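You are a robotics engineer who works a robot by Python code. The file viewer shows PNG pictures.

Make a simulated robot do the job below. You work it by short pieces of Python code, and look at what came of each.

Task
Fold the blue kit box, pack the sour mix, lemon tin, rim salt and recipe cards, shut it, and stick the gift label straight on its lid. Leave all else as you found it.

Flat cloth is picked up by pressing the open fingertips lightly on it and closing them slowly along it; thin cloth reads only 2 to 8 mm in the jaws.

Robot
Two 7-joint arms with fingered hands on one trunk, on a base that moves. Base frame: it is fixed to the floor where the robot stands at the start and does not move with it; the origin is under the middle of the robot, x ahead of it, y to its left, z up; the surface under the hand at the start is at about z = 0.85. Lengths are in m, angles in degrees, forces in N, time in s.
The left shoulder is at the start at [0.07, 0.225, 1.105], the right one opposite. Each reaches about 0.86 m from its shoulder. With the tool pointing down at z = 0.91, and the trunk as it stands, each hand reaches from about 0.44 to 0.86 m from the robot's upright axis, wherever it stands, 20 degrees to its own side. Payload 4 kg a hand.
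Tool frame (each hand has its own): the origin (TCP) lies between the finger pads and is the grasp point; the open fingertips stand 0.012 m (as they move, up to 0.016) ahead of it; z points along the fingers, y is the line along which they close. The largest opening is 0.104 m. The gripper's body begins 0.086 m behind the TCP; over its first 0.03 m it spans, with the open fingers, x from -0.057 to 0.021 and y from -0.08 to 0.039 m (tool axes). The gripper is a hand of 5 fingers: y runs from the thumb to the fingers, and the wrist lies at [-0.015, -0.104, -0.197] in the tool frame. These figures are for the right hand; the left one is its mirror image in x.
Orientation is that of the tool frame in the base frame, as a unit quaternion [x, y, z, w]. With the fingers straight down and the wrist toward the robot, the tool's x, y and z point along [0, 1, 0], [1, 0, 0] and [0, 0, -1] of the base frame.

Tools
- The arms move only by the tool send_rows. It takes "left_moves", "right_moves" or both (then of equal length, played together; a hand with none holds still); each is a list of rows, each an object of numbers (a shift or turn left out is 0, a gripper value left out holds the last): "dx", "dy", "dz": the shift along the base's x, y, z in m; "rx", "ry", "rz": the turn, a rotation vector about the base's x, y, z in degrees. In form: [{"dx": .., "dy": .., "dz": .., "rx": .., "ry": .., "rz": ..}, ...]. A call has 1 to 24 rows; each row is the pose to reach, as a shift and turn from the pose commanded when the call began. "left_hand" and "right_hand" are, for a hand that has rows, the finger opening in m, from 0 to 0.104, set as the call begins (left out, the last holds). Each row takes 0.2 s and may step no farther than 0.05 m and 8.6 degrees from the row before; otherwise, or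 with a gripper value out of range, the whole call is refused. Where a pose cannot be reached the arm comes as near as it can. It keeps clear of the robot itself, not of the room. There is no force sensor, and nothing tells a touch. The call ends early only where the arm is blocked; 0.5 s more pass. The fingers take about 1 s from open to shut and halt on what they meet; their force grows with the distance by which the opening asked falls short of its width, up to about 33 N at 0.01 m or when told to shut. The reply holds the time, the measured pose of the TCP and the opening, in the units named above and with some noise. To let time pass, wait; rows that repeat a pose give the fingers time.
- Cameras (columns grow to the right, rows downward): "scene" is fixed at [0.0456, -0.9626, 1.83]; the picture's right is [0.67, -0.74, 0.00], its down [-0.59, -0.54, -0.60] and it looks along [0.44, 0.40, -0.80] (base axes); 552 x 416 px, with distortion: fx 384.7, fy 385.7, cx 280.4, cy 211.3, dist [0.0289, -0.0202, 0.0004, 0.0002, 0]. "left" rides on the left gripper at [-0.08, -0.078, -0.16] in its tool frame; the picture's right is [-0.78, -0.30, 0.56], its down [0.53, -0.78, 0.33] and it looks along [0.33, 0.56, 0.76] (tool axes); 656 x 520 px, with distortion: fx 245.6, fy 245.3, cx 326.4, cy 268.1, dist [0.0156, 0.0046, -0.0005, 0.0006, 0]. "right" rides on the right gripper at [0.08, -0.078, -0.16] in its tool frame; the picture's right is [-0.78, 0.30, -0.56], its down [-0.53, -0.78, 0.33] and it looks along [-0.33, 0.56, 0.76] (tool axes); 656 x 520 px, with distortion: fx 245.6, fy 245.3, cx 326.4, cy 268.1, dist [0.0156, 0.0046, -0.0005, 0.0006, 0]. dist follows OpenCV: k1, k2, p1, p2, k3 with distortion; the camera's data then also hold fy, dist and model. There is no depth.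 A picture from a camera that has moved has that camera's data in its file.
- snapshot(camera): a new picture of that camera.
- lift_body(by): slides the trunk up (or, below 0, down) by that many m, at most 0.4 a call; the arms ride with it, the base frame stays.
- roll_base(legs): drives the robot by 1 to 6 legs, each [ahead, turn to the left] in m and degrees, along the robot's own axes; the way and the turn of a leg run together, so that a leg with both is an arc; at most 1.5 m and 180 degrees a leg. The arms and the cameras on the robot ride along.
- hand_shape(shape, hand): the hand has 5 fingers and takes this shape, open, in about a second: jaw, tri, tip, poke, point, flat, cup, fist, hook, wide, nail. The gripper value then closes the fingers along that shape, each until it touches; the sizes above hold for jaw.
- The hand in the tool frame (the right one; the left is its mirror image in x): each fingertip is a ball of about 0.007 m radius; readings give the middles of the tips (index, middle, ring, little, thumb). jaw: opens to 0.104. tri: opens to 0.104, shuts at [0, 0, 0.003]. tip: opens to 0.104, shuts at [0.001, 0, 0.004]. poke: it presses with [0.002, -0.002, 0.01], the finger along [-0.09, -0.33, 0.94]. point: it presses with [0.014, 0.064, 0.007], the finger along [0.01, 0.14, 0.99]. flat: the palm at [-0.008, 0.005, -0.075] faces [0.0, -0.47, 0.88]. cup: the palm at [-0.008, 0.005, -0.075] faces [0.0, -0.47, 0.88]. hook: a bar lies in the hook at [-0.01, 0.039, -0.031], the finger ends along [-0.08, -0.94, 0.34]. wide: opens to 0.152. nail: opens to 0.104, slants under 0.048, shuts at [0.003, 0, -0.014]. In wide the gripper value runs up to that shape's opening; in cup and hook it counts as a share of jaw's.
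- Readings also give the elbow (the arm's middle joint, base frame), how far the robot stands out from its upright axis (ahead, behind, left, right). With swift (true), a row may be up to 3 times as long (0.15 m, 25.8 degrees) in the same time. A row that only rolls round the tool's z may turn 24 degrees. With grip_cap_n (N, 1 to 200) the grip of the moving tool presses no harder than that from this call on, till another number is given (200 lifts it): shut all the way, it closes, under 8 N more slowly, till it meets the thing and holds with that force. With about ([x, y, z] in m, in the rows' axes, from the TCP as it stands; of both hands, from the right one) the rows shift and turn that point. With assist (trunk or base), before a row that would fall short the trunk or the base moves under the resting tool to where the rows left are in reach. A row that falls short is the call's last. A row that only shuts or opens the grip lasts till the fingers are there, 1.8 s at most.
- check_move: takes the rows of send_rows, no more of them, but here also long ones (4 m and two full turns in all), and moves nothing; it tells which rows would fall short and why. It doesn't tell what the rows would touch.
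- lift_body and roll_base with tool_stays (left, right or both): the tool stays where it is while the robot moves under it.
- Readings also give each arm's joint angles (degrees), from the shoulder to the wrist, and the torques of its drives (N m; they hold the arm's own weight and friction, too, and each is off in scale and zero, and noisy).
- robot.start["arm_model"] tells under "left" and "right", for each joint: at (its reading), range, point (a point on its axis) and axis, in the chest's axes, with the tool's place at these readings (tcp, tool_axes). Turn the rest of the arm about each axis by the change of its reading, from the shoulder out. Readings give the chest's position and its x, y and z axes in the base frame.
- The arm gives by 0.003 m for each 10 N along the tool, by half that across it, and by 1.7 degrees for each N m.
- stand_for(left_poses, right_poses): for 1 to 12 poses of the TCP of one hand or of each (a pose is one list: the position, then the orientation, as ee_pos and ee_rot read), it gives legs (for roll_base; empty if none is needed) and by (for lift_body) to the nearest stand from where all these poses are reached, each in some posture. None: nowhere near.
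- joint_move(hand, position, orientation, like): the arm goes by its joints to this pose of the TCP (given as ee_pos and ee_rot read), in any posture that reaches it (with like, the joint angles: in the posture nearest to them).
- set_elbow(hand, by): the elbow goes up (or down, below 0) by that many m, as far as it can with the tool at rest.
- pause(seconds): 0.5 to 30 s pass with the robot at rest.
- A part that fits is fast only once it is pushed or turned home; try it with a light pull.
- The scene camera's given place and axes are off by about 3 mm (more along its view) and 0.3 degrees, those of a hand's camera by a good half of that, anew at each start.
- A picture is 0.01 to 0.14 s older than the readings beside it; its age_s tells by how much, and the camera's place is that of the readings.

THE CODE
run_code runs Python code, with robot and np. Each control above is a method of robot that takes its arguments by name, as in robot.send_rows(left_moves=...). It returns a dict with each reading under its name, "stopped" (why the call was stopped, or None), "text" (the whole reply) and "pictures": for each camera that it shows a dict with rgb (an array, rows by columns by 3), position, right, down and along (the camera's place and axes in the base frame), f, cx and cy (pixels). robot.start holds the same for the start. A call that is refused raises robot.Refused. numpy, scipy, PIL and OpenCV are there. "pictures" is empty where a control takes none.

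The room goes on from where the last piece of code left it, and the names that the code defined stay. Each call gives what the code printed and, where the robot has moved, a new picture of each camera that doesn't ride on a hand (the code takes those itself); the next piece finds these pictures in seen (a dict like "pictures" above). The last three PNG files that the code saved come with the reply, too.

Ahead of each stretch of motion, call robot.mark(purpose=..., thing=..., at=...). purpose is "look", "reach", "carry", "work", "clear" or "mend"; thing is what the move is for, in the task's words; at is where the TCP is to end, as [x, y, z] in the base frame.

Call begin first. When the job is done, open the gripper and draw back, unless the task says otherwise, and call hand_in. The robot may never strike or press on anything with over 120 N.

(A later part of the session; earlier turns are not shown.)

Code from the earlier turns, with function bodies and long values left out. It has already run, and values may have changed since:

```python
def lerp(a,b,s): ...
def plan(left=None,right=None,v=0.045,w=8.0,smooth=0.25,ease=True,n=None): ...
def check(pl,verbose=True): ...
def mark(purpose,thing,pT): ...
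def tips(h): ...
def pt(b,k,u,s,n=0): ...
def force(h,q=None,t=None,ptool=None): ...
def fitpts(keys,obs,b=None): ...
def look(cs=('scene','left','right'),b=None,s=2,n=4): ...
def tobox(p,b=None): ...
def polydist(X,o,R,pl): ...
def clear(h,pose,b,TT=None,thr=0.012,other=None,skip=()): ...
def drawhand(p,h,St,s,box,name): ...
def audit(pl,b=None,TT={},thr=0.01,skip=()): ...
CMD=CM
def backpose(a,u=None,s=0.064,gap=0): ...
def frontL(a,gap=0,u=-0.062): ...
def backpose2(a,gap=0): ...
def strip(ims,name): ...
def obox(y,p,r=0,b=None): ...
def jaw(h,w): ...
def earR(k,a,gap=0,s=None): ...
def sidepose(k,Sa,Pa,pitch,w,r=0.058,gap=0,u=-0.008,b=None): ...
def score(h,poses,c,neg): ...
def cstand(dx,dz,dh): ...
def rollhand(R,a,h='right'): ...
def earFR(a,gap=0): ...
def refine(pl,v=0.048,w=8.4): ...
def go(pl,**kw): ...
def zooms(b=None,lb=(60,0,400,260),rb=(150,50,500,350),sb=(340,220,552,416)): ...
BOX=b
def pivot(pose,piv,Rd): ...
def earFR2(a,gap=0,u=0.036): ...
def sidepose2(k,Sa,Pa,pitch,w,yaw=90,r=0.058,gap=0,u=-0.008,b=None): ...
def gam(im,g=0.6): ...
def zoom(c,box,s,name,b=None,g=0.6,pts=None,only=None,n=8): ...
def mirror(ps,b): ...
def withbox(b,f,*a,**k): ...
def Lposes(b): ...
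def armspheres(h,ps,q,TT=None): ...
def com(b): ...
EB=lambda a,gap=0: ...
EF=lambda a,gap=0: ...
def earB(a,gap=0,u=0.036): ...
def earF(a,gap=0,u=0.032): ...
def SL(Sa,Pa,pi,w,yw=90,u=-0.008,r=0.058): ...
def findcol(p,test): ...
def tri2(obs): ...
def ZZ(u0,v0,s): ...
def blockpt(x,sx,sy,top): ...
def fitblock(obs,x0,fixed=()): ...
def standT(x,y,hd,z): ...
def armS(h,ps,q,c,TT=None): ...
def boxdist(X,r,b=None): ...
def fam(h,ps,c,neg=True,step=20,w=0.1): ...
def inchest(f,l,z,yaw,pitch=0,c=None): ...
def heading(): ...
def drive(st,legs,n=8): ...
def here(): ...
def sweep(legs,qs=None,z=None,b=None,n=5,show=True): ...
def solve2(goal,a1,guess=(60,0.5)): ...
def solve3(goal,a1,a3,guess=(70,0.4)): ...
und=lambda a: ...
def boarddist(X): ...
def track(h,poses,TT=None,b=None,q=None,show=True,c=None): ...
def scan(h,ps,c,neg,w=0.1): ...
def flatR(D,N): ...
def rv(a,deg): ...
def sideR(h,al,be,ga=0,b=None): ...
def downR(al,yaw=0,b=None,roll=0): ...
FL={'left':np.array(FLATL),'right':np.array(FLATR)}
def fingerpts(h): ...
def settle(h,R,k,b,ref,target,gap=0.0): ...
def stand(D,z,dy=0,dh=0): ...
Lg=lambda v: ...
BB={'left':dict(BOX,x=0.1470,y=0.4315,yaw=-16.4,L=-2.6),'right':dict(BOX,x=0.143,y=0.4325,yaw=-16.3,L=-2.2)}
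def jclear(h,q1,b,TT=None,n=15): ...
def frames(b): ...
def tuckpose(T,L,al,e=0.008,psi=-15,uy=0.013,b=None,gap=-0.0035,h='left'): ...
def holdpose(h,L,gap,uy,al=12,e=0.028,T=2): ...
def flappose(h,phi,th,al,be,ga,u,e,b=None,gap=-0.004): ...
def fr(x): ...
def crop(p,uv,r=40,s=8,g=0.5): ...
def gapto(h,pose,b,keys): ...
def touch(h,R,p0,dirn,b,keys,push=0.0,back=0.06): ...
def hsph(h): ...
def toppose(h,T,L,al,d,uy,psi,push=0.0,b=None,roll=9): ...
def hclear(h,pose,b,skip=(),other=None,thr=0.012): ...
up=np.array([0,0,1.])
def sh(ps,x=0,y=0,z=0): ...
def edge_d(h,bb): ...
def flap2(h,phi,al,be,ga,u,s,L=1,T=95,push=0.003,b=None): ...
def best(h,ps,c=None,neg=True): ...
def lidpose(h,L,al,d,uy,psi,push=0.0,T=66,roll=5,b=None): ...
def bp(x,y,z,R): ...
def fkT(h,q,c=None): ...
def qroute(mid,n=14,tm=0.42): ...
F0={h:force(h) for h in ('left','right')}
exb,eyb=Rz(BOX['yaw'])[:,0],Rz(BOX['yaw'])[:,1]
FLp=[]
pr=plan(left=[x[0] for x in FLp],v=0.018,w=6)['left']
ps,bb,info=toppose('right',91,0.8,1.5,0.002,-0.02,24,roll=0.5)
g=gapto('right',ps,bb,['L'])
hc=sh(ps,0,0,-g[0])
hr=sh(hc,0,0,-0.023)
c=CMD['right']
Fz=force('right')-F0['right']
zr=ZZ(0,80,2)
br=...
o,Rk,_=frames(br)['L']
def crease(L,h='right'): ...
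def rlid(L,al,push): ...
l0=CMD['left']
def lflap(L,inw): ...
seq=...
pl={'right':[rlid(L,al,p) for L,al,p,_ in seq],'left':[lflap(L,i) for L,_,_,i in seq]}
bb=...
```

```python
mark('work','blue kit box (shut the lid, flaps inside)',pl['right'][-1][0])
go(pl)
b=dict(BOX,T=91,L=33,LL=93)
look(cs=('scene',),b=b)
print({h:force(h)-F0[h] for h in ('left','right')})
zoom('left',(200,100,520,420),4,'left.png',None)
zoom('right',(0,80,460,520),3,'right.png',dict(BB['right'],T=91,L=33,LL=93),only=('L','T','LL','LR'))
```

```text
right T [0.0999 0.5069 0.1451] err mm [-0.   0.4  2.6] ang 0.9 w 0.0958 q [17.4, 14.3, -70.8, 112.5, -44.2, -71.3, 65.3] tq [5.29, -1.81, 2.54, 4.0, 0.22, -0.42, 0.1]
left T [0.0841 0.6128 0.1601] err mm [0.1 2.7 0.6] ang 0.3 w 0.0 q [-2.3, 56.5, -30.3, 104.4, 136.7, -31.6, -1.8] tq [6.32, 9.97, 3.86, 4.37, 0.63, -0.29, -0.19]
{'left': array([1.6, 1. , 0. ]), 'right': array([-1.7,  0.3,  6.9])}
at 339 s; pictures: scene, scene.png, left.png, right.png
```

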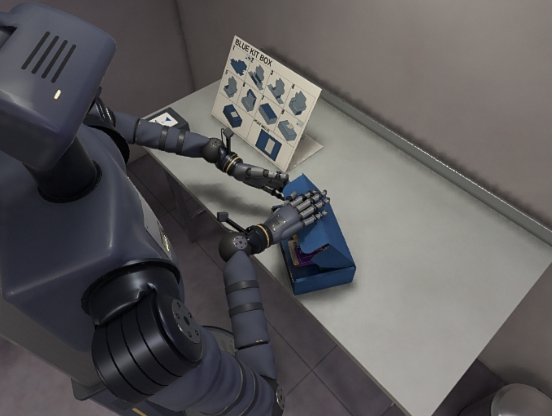

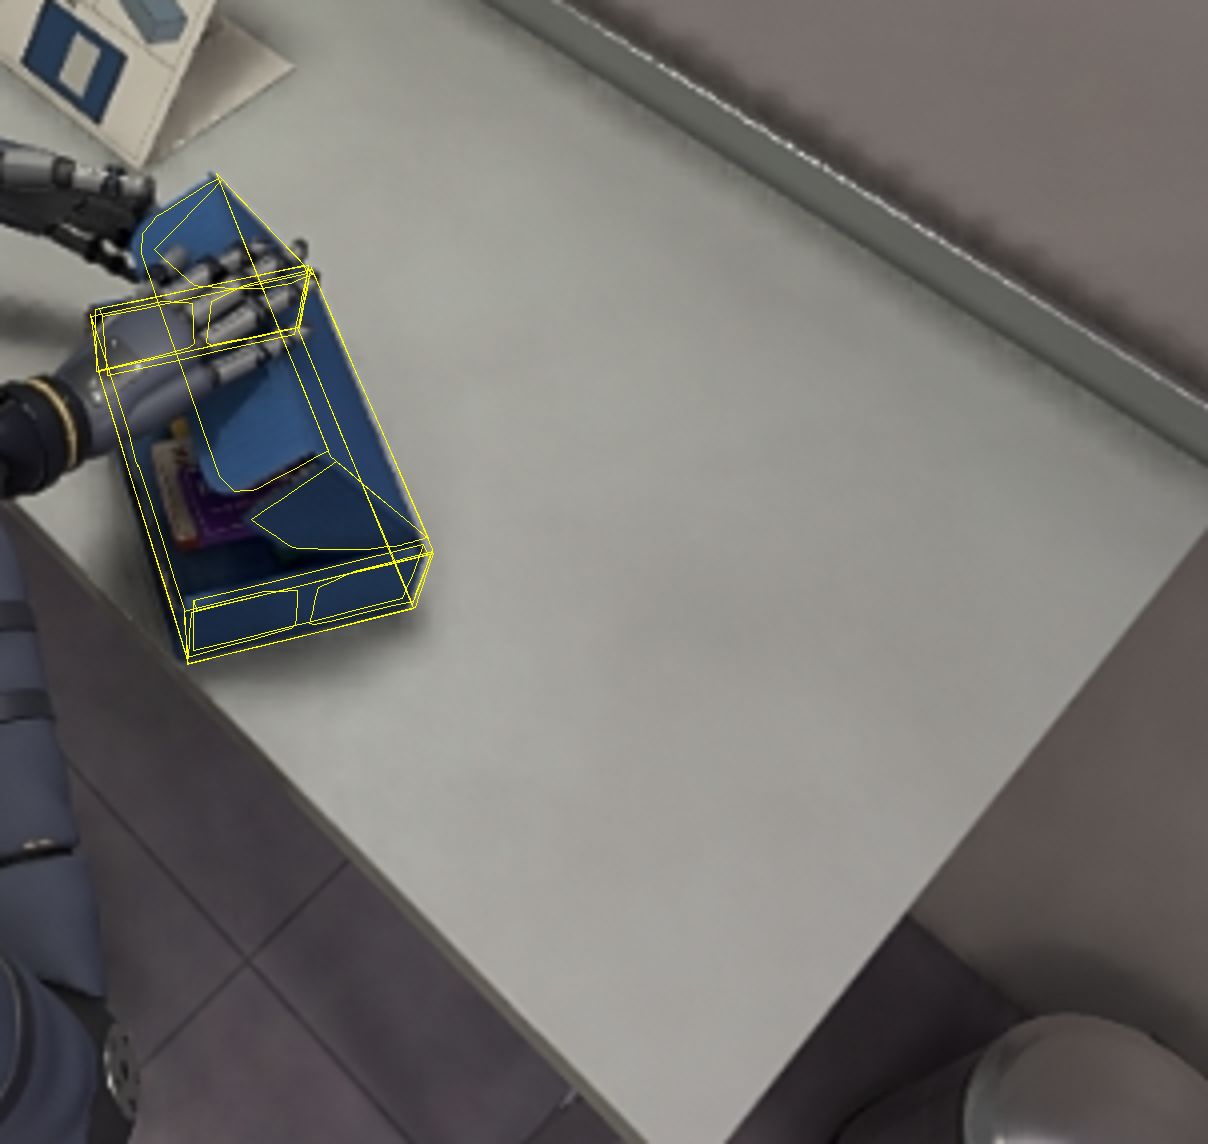

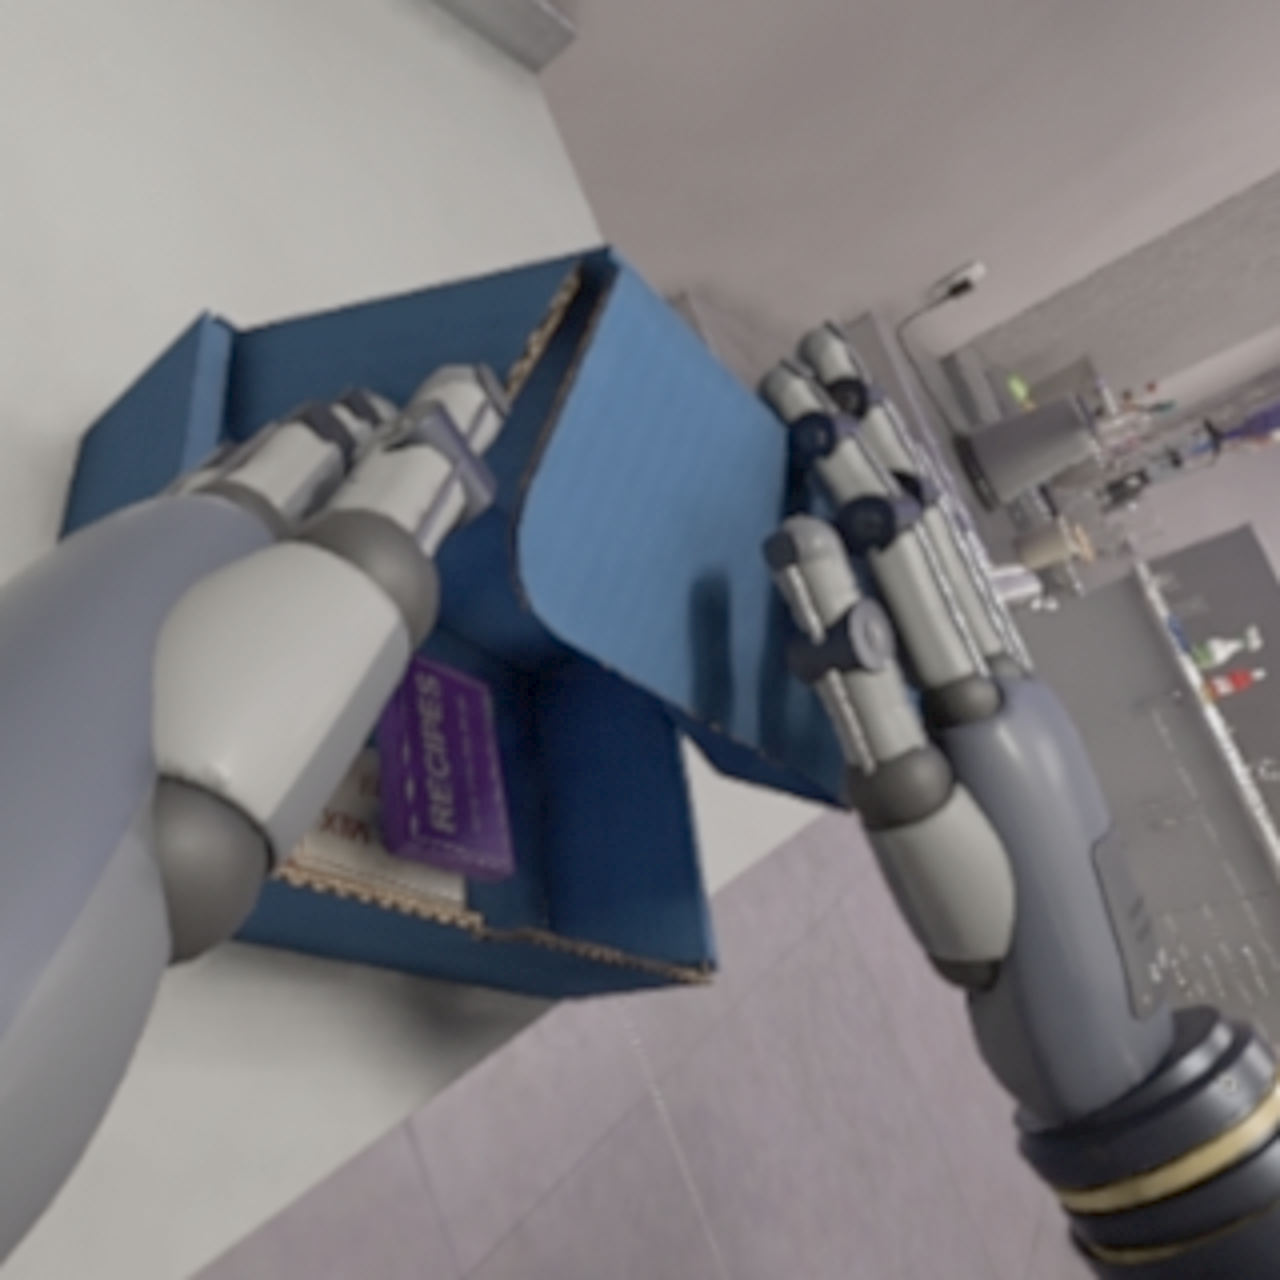

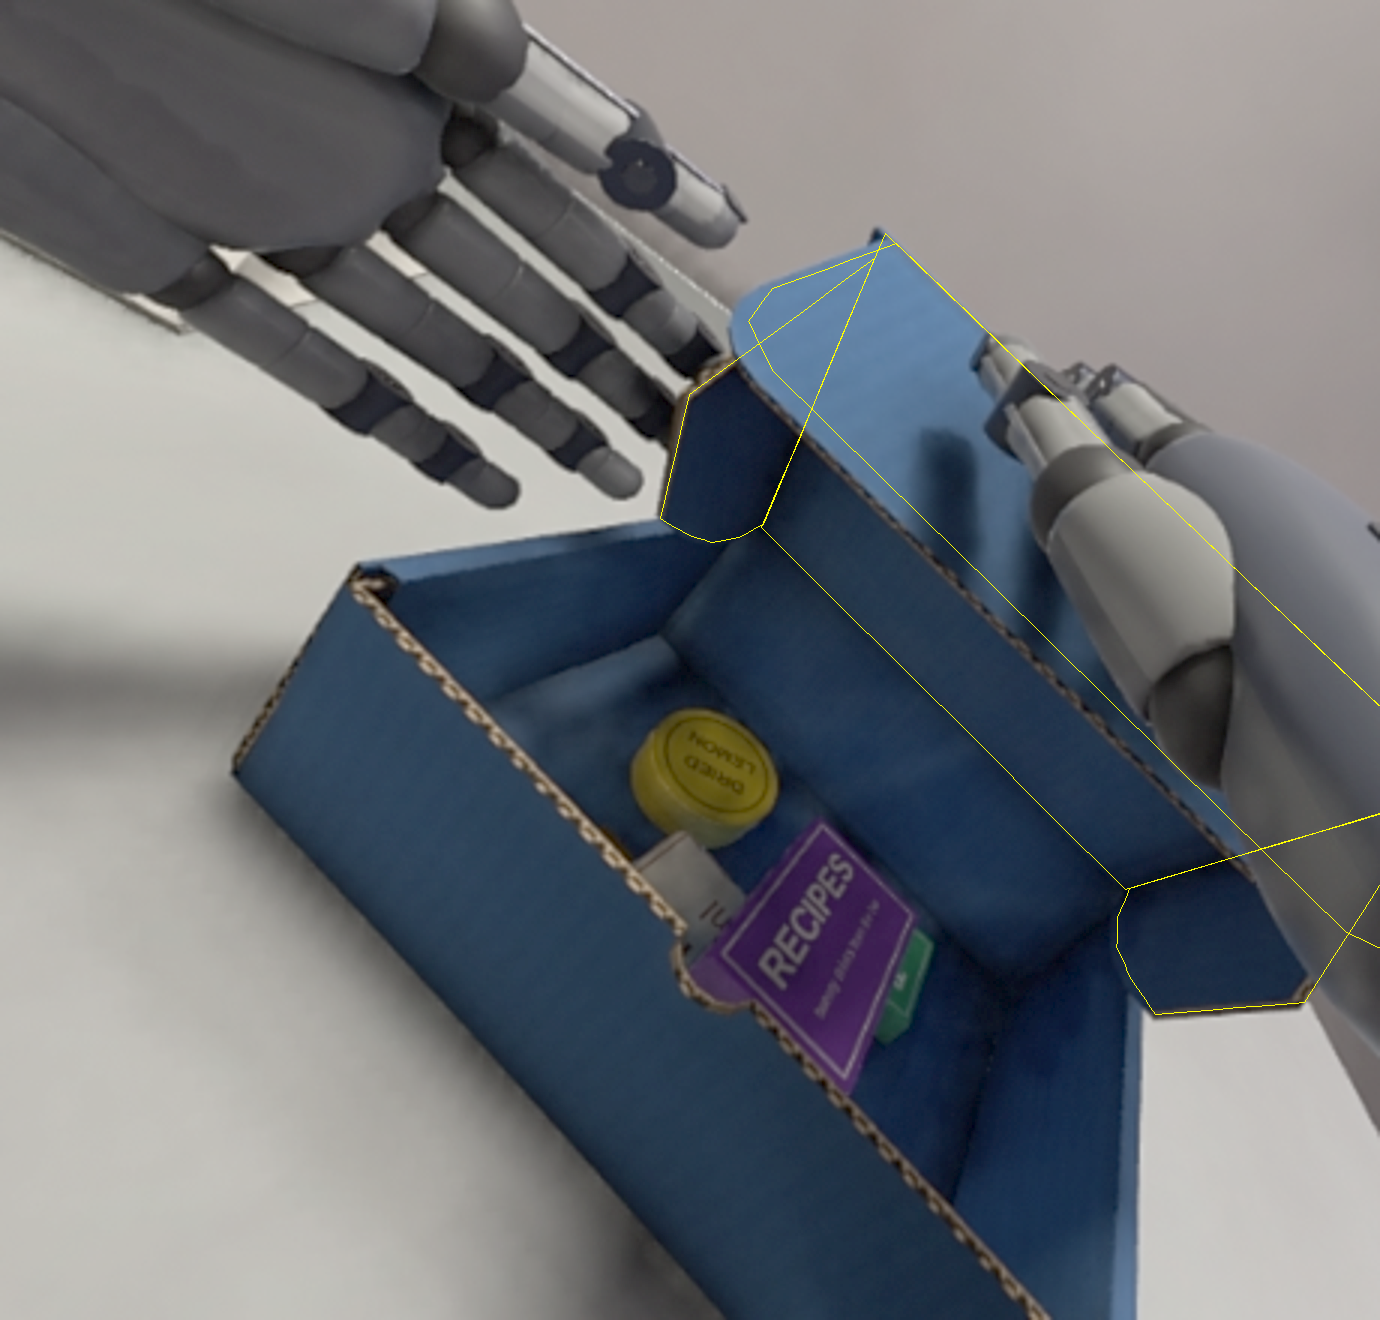

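```python
BOX.update(L=33,T=95,LL=90)
def tpush(L,T,push=0.0,s=0.04,uy=0.076):
    bb=dict(BB['left'],L=L,T=T,LL=90); R=sideR('left',27,17,8,bb); n=frames(bb)['T'][1][:,2]
    ps,info=touch('left',R,pt(bb,'T',uy,s)-R@FL['left'][1],n,bb,['T'],push,back=0.03); return ps,bb,info
P0,bb,info=tpush(59,95,-0.008); print(info,np.round(tobox(P0[0]+FL['left']@P0[1].T),3))
cl=CMD['left']; print(np.round(tobox(cl[0]+FL['left']@cl[1].T),3))
wL=[sh(cl,-0.006,0.022,0.0),sh(cl,-0.05,0.03,0.0),(sh(P0,-0.01,0.055,0.004)[0],lerp(cl,P0,0.6)[1]),sh(P0,-0.018,0.018,0.002),P0]
pL=plan(left=wL,n=8)['left']
Ls=[34.5,38,42.5,47,51.5,55,57.5,59]
pR=[rlid(L,np.interp(L,[33,59],[-9,0]),np.interp(L,[33,45,59],[0.010,0.007,0.005])) for L in Ls]
pl={'left':pL,'right':pR}
for i,L in enumerate(Ls):
    print(L,hclear('left',pL[i],dict(BOX,L=L),other=pR[i],thr=0.012))
print(check(pl,False)['text'][:30])
for L,T in [(61,102),(64,103),(68,102)]:
    ps,bb,info=tpush(L,T,0.002); print(L,info,hclear('left',ps,bb,skip=('T',),other=rlid(L,2,0.005),thr=0.015))
for L in (59,62,65,68): print(L,[np.round(tobox(pt(dict(BOX,L=L,T=T),'T',0,0.07,-0.0013)),4)[[0,2]].tolist() for T in (95,103)])
print(np.round(tobox(pt(BOX,'F',0.05,0.0785,0.0013)),4))
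```

```text
('T', 'mid', 'd 0.116 x 0.011', [0.076, 0.04, -0.008]) [[-0.089  0.075  0.163]
 [-0.083  0.078  0.138]
 [-0.096  0.088  0.121]
 [-0.121  0.104  0.107]
 [-0.122  0.09   0.205]]
[[-0.009  0.112  0.149]
 [-0.005  0.113  0.124]
 [-0.019  0.12   0.106]
 [-0.045  0.133  0.092]
 [-0.04   0.132  0.191]]
34.5 {'LL': ('idx', 2), 'hand': ('thumb', 'thumb', 83)}
38 {'hand': ('idx', 'thumb', 94)}
42.5 {'hand': ('idx', 'thumb', 91)}
47 {'hand': ('idx', 'thumb', 82)}
51.5 {'hand': ('idx', 'thumb', 66)}
55 {'hand': ('idx', 'thumb', 40)}
57.5 {'T': ('mid', 12), 'hand': ('idx', 'thumb', 21)}
59 {'T': ('mid', 7), 'hand': ('idx', 'thumb', 14)}
every row is in reach
left fin
61 ('T', 'mid', 'd 0.116 x 0.011', [0.076, 0.04, -0.008]) {'hand': ('idx', 'thumb', 22)}
64 ('T', 'mid', 'd 0.116 x 0.011', [0.076, 0.04, -0.008]) {'F': ('ring', 11), 'hand': ('idx', 'thumb', 24)}
68 ('T', 'mid', 'd 0.116 x 0.011', [0.076, 0.04, -0.008]) {'F': ('ring', 1), 'hand': ('idx', 'thumb', 25)}
59 [[-0.0849, 0.105], [-0.076, 0.1009]]
62 [[-0.0859, 0.0961], [-0.0768, 0.0925]]
65 [[-0.0865, 0.0872], [-0.0772, 0.0841]]
68 [[-0.0866, 0.0783], [-0.0772, 0.0757]]
[-0.0853  0.05    0.0804]
at 339 s; pictures: scene
```

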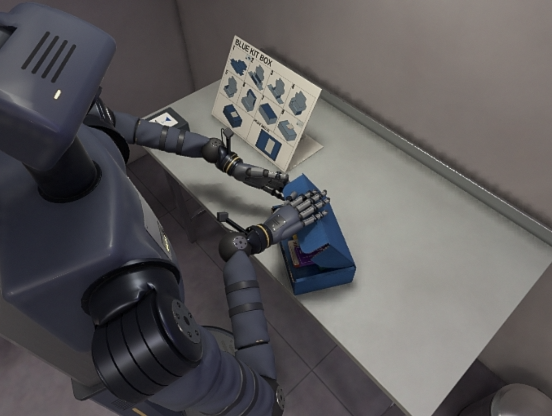

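```python
P0,bb,info=tpush(63,95,-0.007,s=0.034,uy=0.086)
wL=[sh(cl,-0.006,0.022,0.0),sh(cl,-0.05,0.03,0.0),(sh(P0,-0.01,0.047,0.004)[0],lerp(cl,P0,0.6)[1]),sh(P0,-0.016,0.016,0.002),P0]
pL=plan(left=wL,n=8)['left']
Ls=[34.5,38.5,43.5,49,54,58.5,61.5,63]
pR=[rlid(L,np.interp(L,[33,63],[-9,1]),np.interp(L,[33,45,63],[0.010,0.007,0.005])) for L in Ls]
pl={'left':pL,'right':pR}
print([hclear('left',pL[i],dict(BOX,L=L),other=pR[i],thr=0.008) for i,L in enumerate(Ls)][-3:])
mark('work','blue kit box (shut the lid)',pR[-1][0])
go(pl)
b=dict(BOX,T=95,L=63,LL=90)
look(cs=('scene',),b=b)
print({h:force(h)-F0[h] for h in ('left','right')})
zoom('left',(200,100,520,420),4,'left.png',dict(BB['left'],T=95,L=63,LL=90),only=('L','T','F'))
zoom('right',(0,80,460,520),3,'right.png',dict(BB['right'],T=95,L=63,LL=90),only=('L','T','F'))
```

```text
[{'hand': ('idx', 'thumb', 47)}, {'hand': ('idx', 'thumb', 29)}, {'T': ('mid', 6), 'hand': ('idx', 'thumb', 24)}]
left T [-0.0024  0.6257  0.1581] err mm [-2.5  0.5  0.5] ang 0.1 w 0.0959 q [-22.9, 61.6, -20.4, 118.5, 132.8, -24.3, -10.1] tq [3.88, 9.24, 3.54, 4.27, 0.39, 0.02, -0.11]
right T [0.0375 0.5385 0.0955] err mm [-1.3  0.3  0.1] ang 0.4 w 0.0 q [10.3, 13.0, -73.5, 112.7, -42.9, -73.9, 67.7] tq [4.55, -2.97, 1.78, 5.72, -0.54, -0.03, -0.1]
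{'left': array([0. , 2.3, 0.9]), 'right': array([-0.8,  0.5,  2.4])}
at 341 s; pictures: scene, scene.png, left.png, right.png
```

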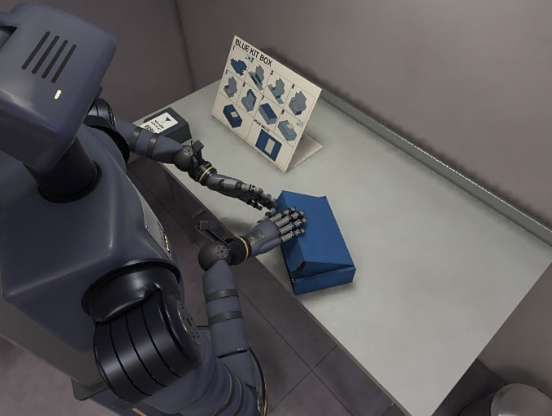

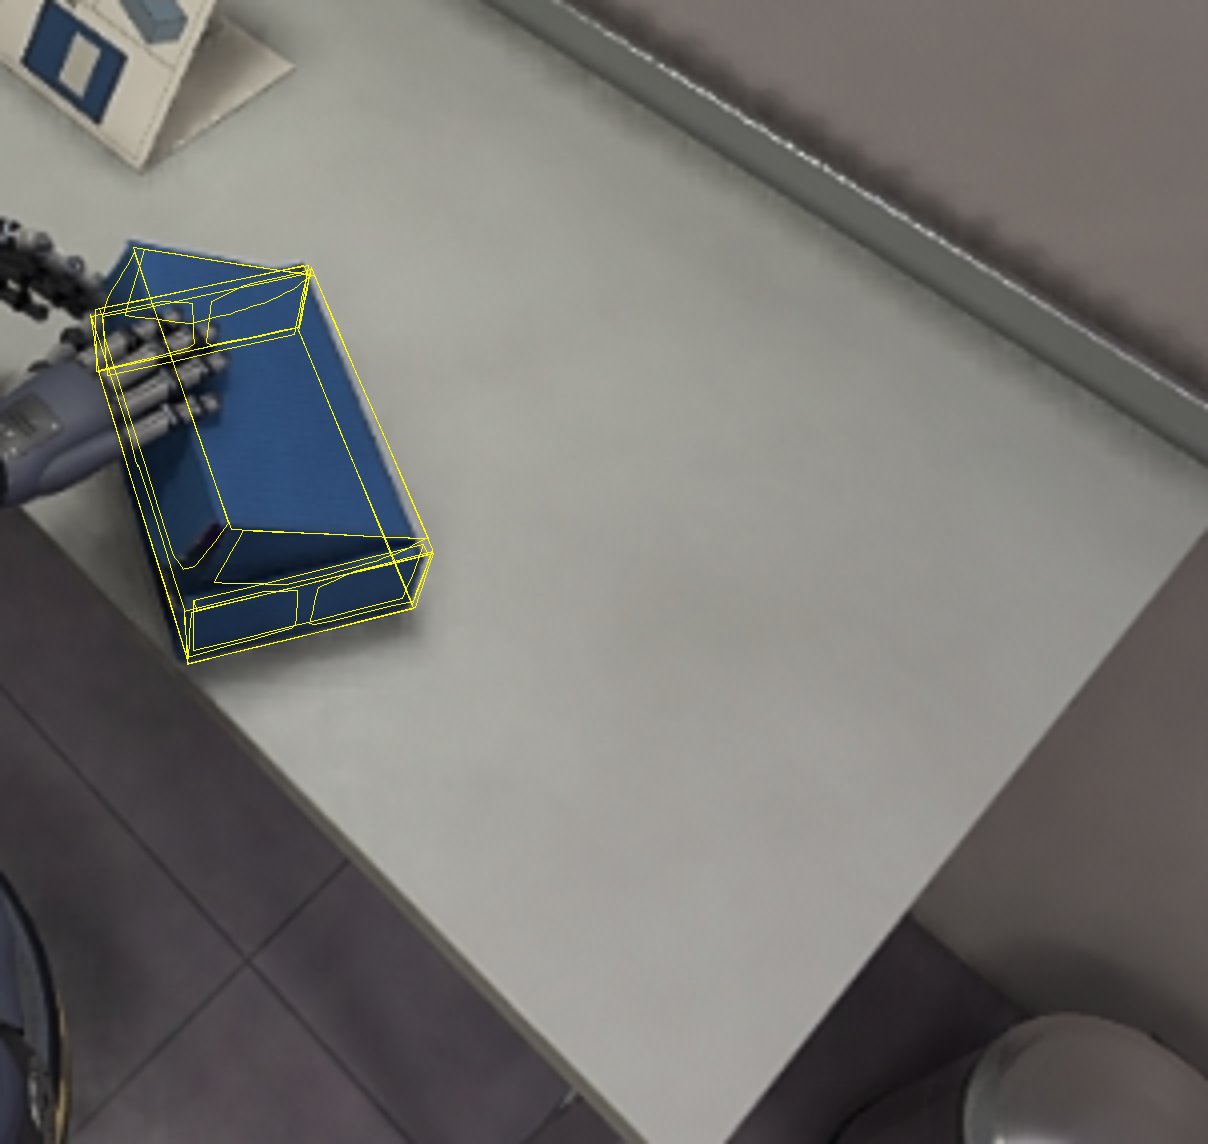

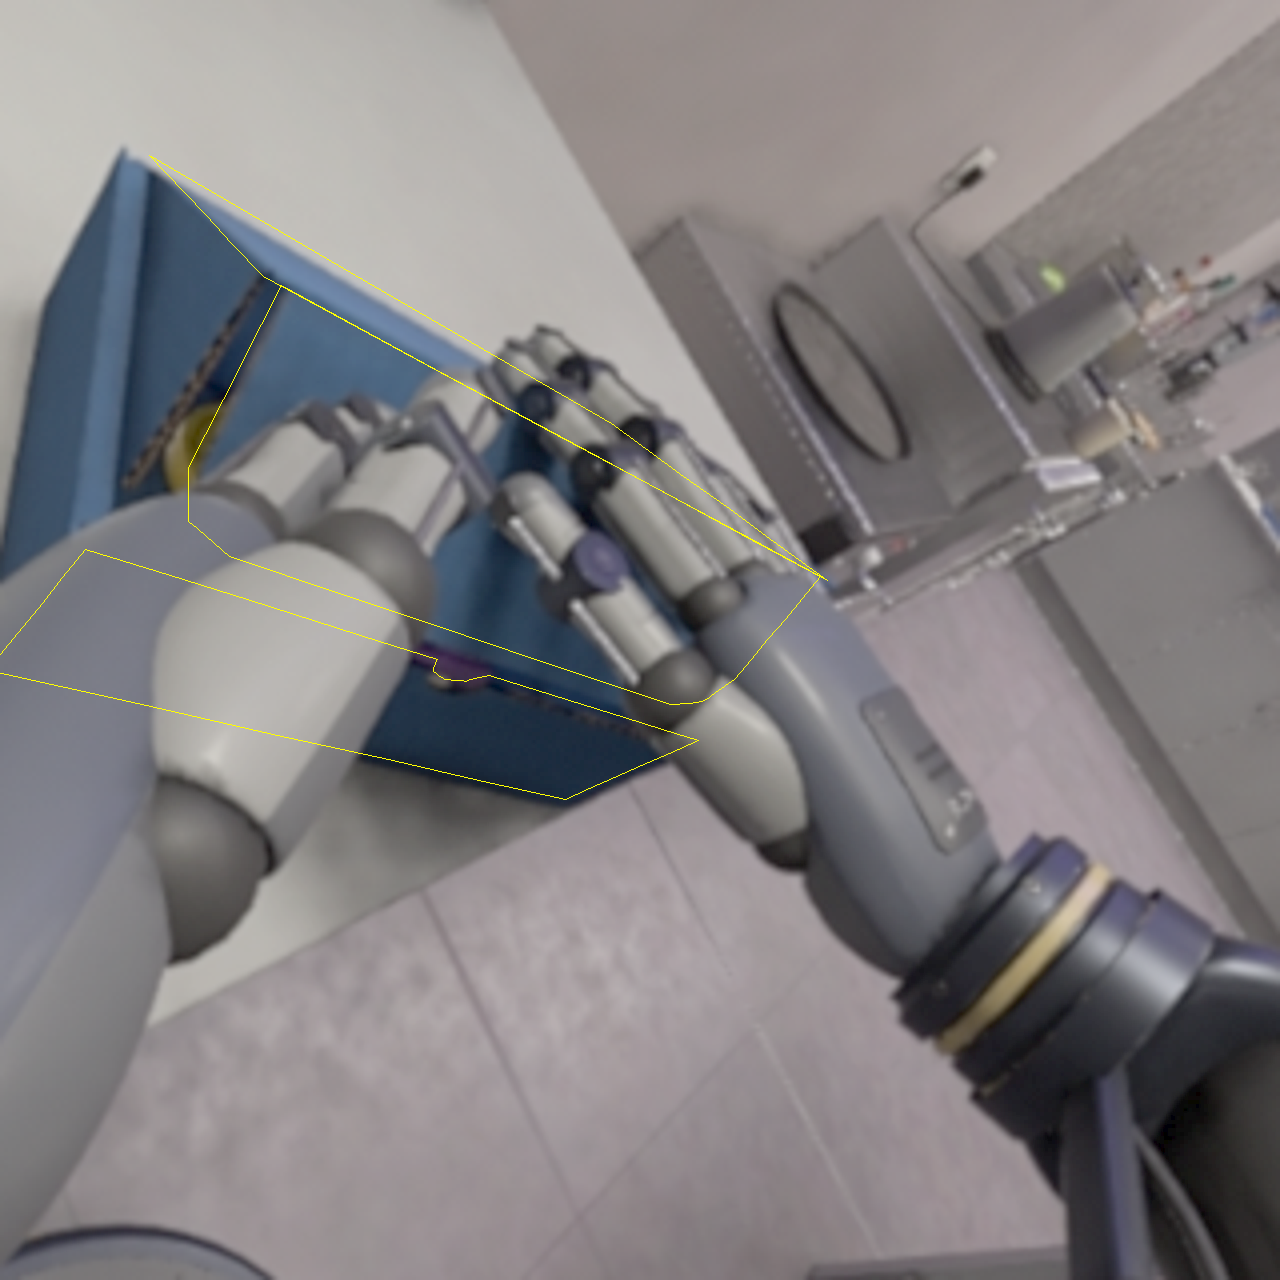

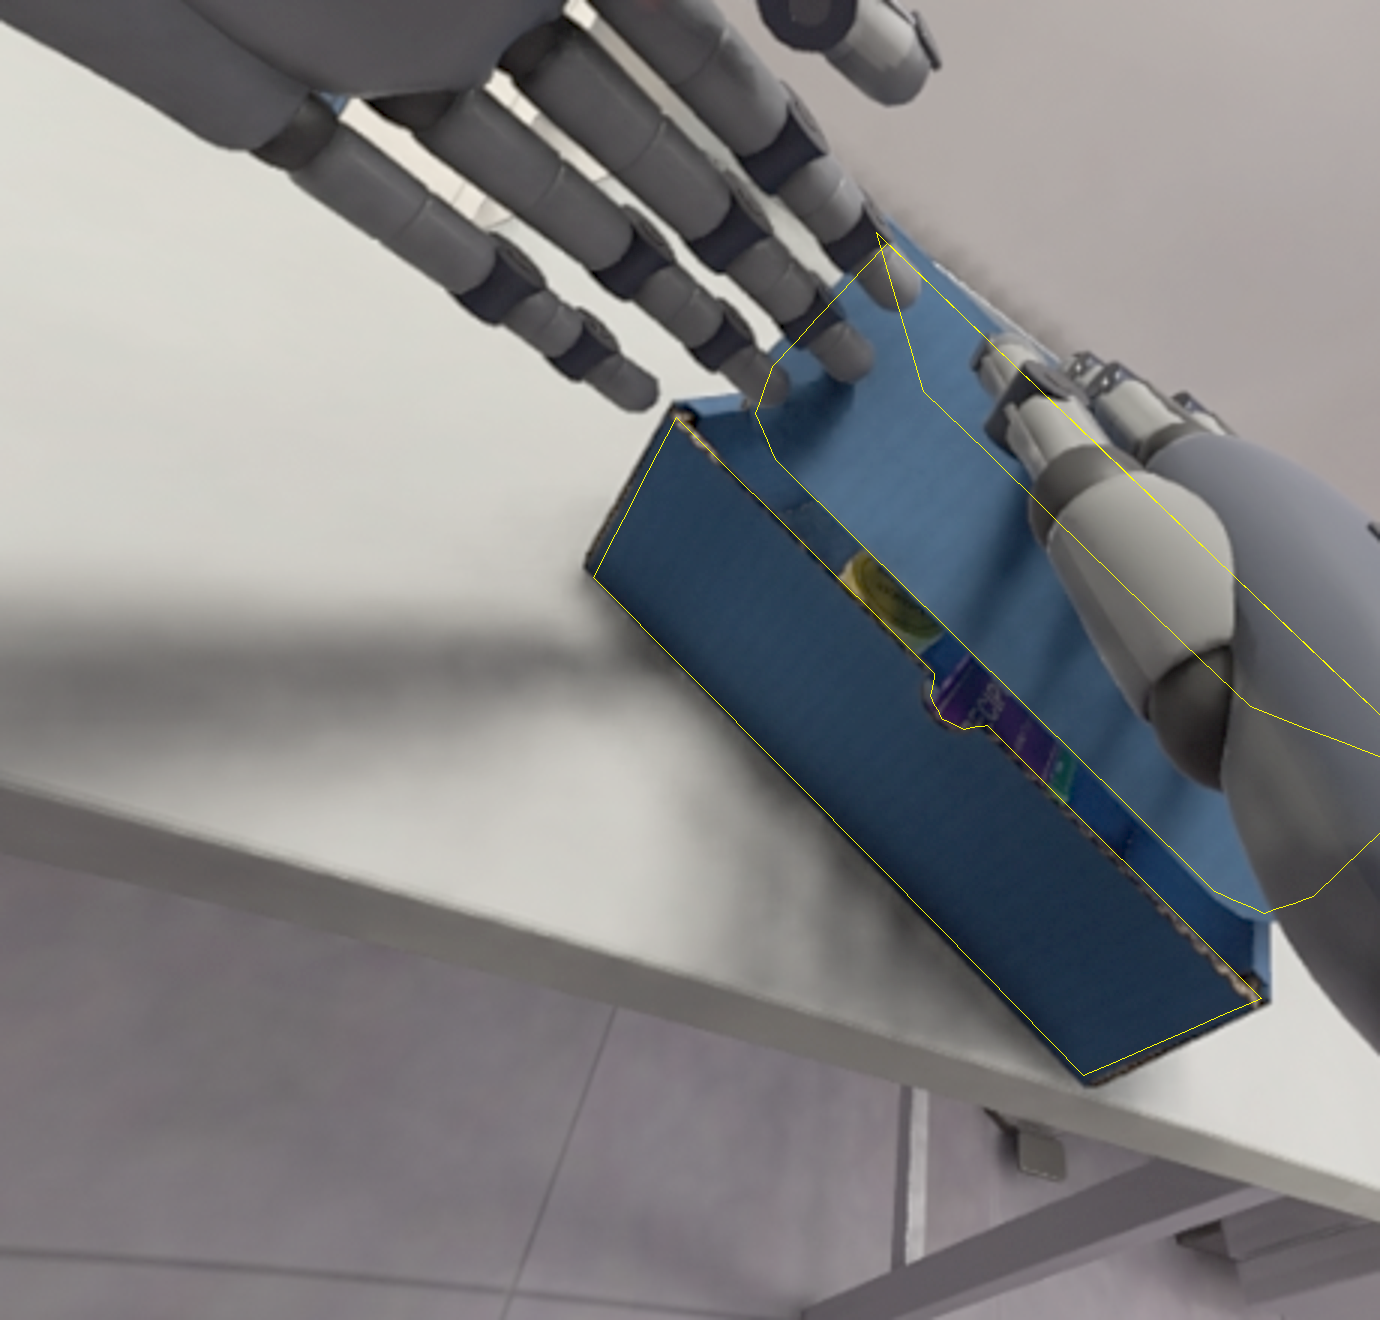

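```python
zl=ZZ(200,100,4); zr=ZZ(0,80,3)
b=dict(BOX,T=95,L=61,LL=90,B=91)
zoom('scene',(260,180,370,305),10,'scene.png',b,only=('L','T','F','B','PR','PL'))
zoom('left',(200,120,360,280),8,'left.png',dict(BB['left'],T=95,L=59.5,LL=90,B=91),only=('L','T','F','PL','LL'))
zoom('right',(180,130,450,450),4,'right.png',dict(BB['right'],T=95,L=59.5,LL=90,B=91),only=('L','T','F','PL','PR'))
```

```text
at 341 s; pictures: scene.png, left.png, right.png
```

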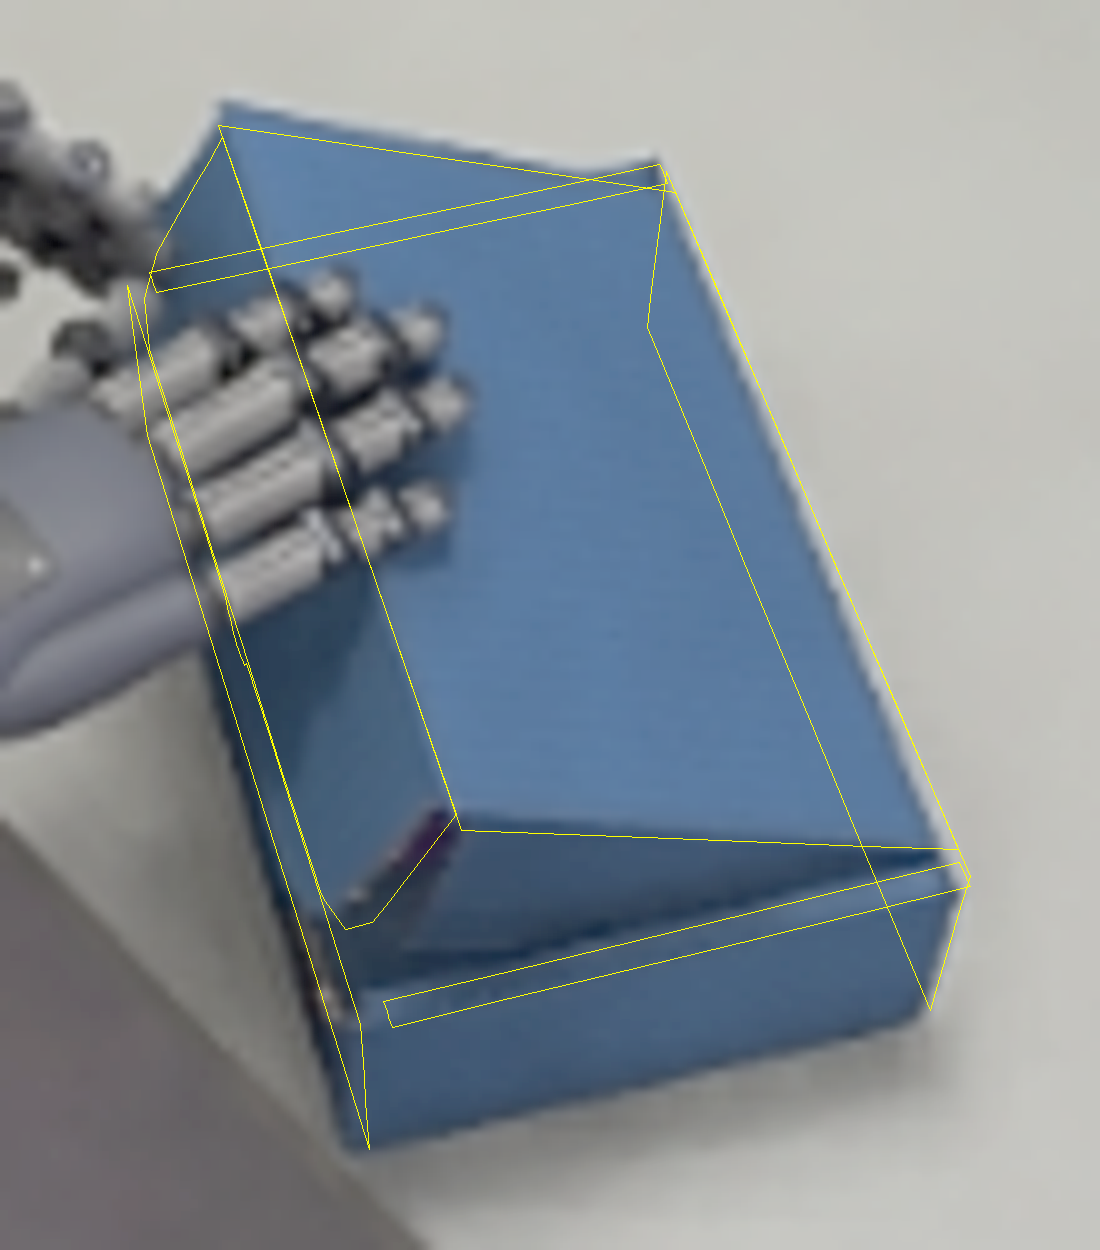

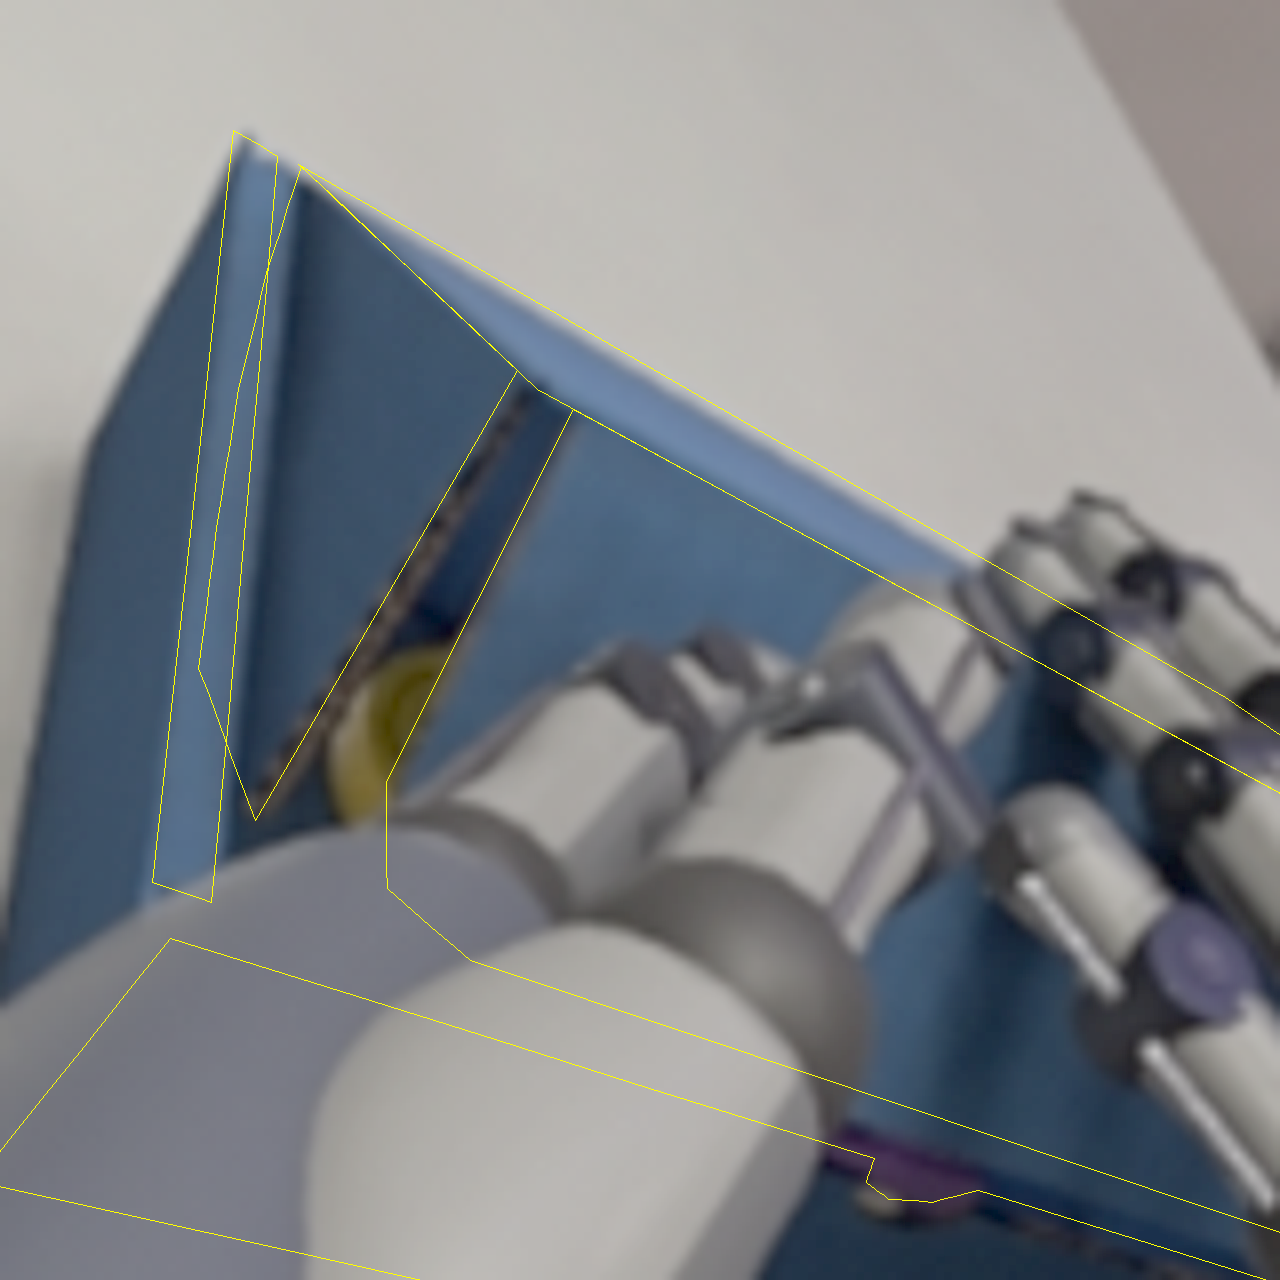

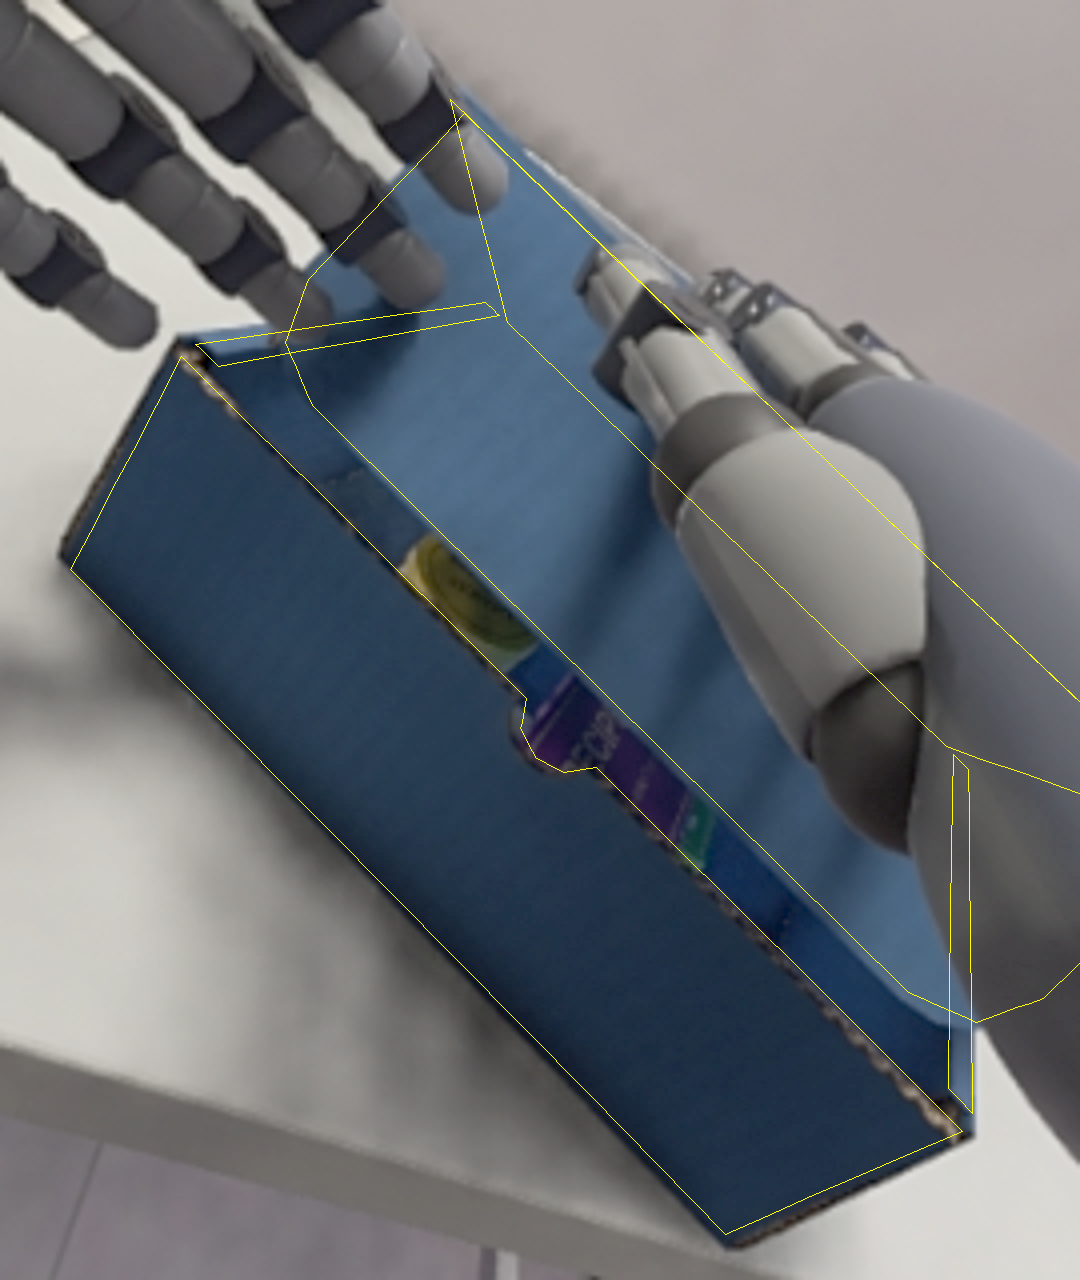

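```python
cl=CMD['left']; mt=tobox(cl[0]+cl[1]@FL['left'][1],BB['left']); print(np.round(mt,4))
def lt(x,z): return sh(cl,x-mt[0],0,z-mt[2])
pL=[lt(-0.0835,0.121),lt(-0.078,0.117),lt(-0.0765,0.1155),lt(-0.0765,0.114),lt(-0.079,0.113),lt(-0.092,0.115)]
Ls=[63.3,64,66.5,69.5,72.5,75]
pR=[sh(rlid(L,np.interp(L,[63,75],[1,5]),0.005),min(0.002,0.001*i)) for i,L in enumerate(Ls)]
for a,b_,L in zip(pL,pR,Ls): print(hclear('left',a,dict(BB['left'],L=L-5,B=91,T=104,LL=90),other=b_,thr=0.01))
mark('work','blue kit box (tuck the lid in)',pR[-1][0])
go({'left':pL,'right':pR})
b=dict(BOX,T=100,L=70,LL=90,B=91)
look(cs=(),b=b)
print({h:force(h)-F0[h] for h in ('left','right')})
zoom('scene',(260,180,370,305),10,'scene.png',None)
zoom('left',(200,100,520,420),4,'left.png',None)
zoom('right',(150,110,450,450),4,'right.png',None)
```

```text
[-0.0844  0.086   0.1316]
{'T': ('mid', 5), 'hand': ('idx', 'thumb', 27)}
{'T': ('mid', -1), 'hand': ('idx', 'thumb', 30)}
{'F': ('ring', 10), 'T': ('mid', -3), 'hand': ('idx', 'thumb', 29)}
{'F': ('ring', 8), 'T': ('mid', -3), 'hand': ('idx', 'thumb', 29)}
{'F': ('ring', 8), 'L': ('idx', 8), 'T': ('mid', -1), 'hand': ('idx', 'thumb', 28)}
{'hand': ('idx', 'thumb', 24)}
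left T [-0.0066  0.6292  0.1418] err mm [0.2 0.5 0.8] ang 0.3 w 0.0959 q [-24.7, 59.0, -19.6, 116.5, 132.5, -26.0, -12.8] tq [2.72, 9.44, 3.62, 3.82, 0.49, -0.19, -0.13]
right T [0.0235 0.5447 0.0681] err mm [-1.9 -0.5 -0. ] ang 0.3 w 0.0 q [8.9, 13.1, -73.8, 110.2, -41.0, -72.5, 70.3] tq [3.75, -3.54, 1.4, 6.02, -0.4, 0.0, -0.14]
{'left': array([ 0.9, -1.7, -0.1]), 'right': array([0.3, 0.1, 1.8])}
at 343 s; pictures: scene, scene.png, left.png, right.png
```

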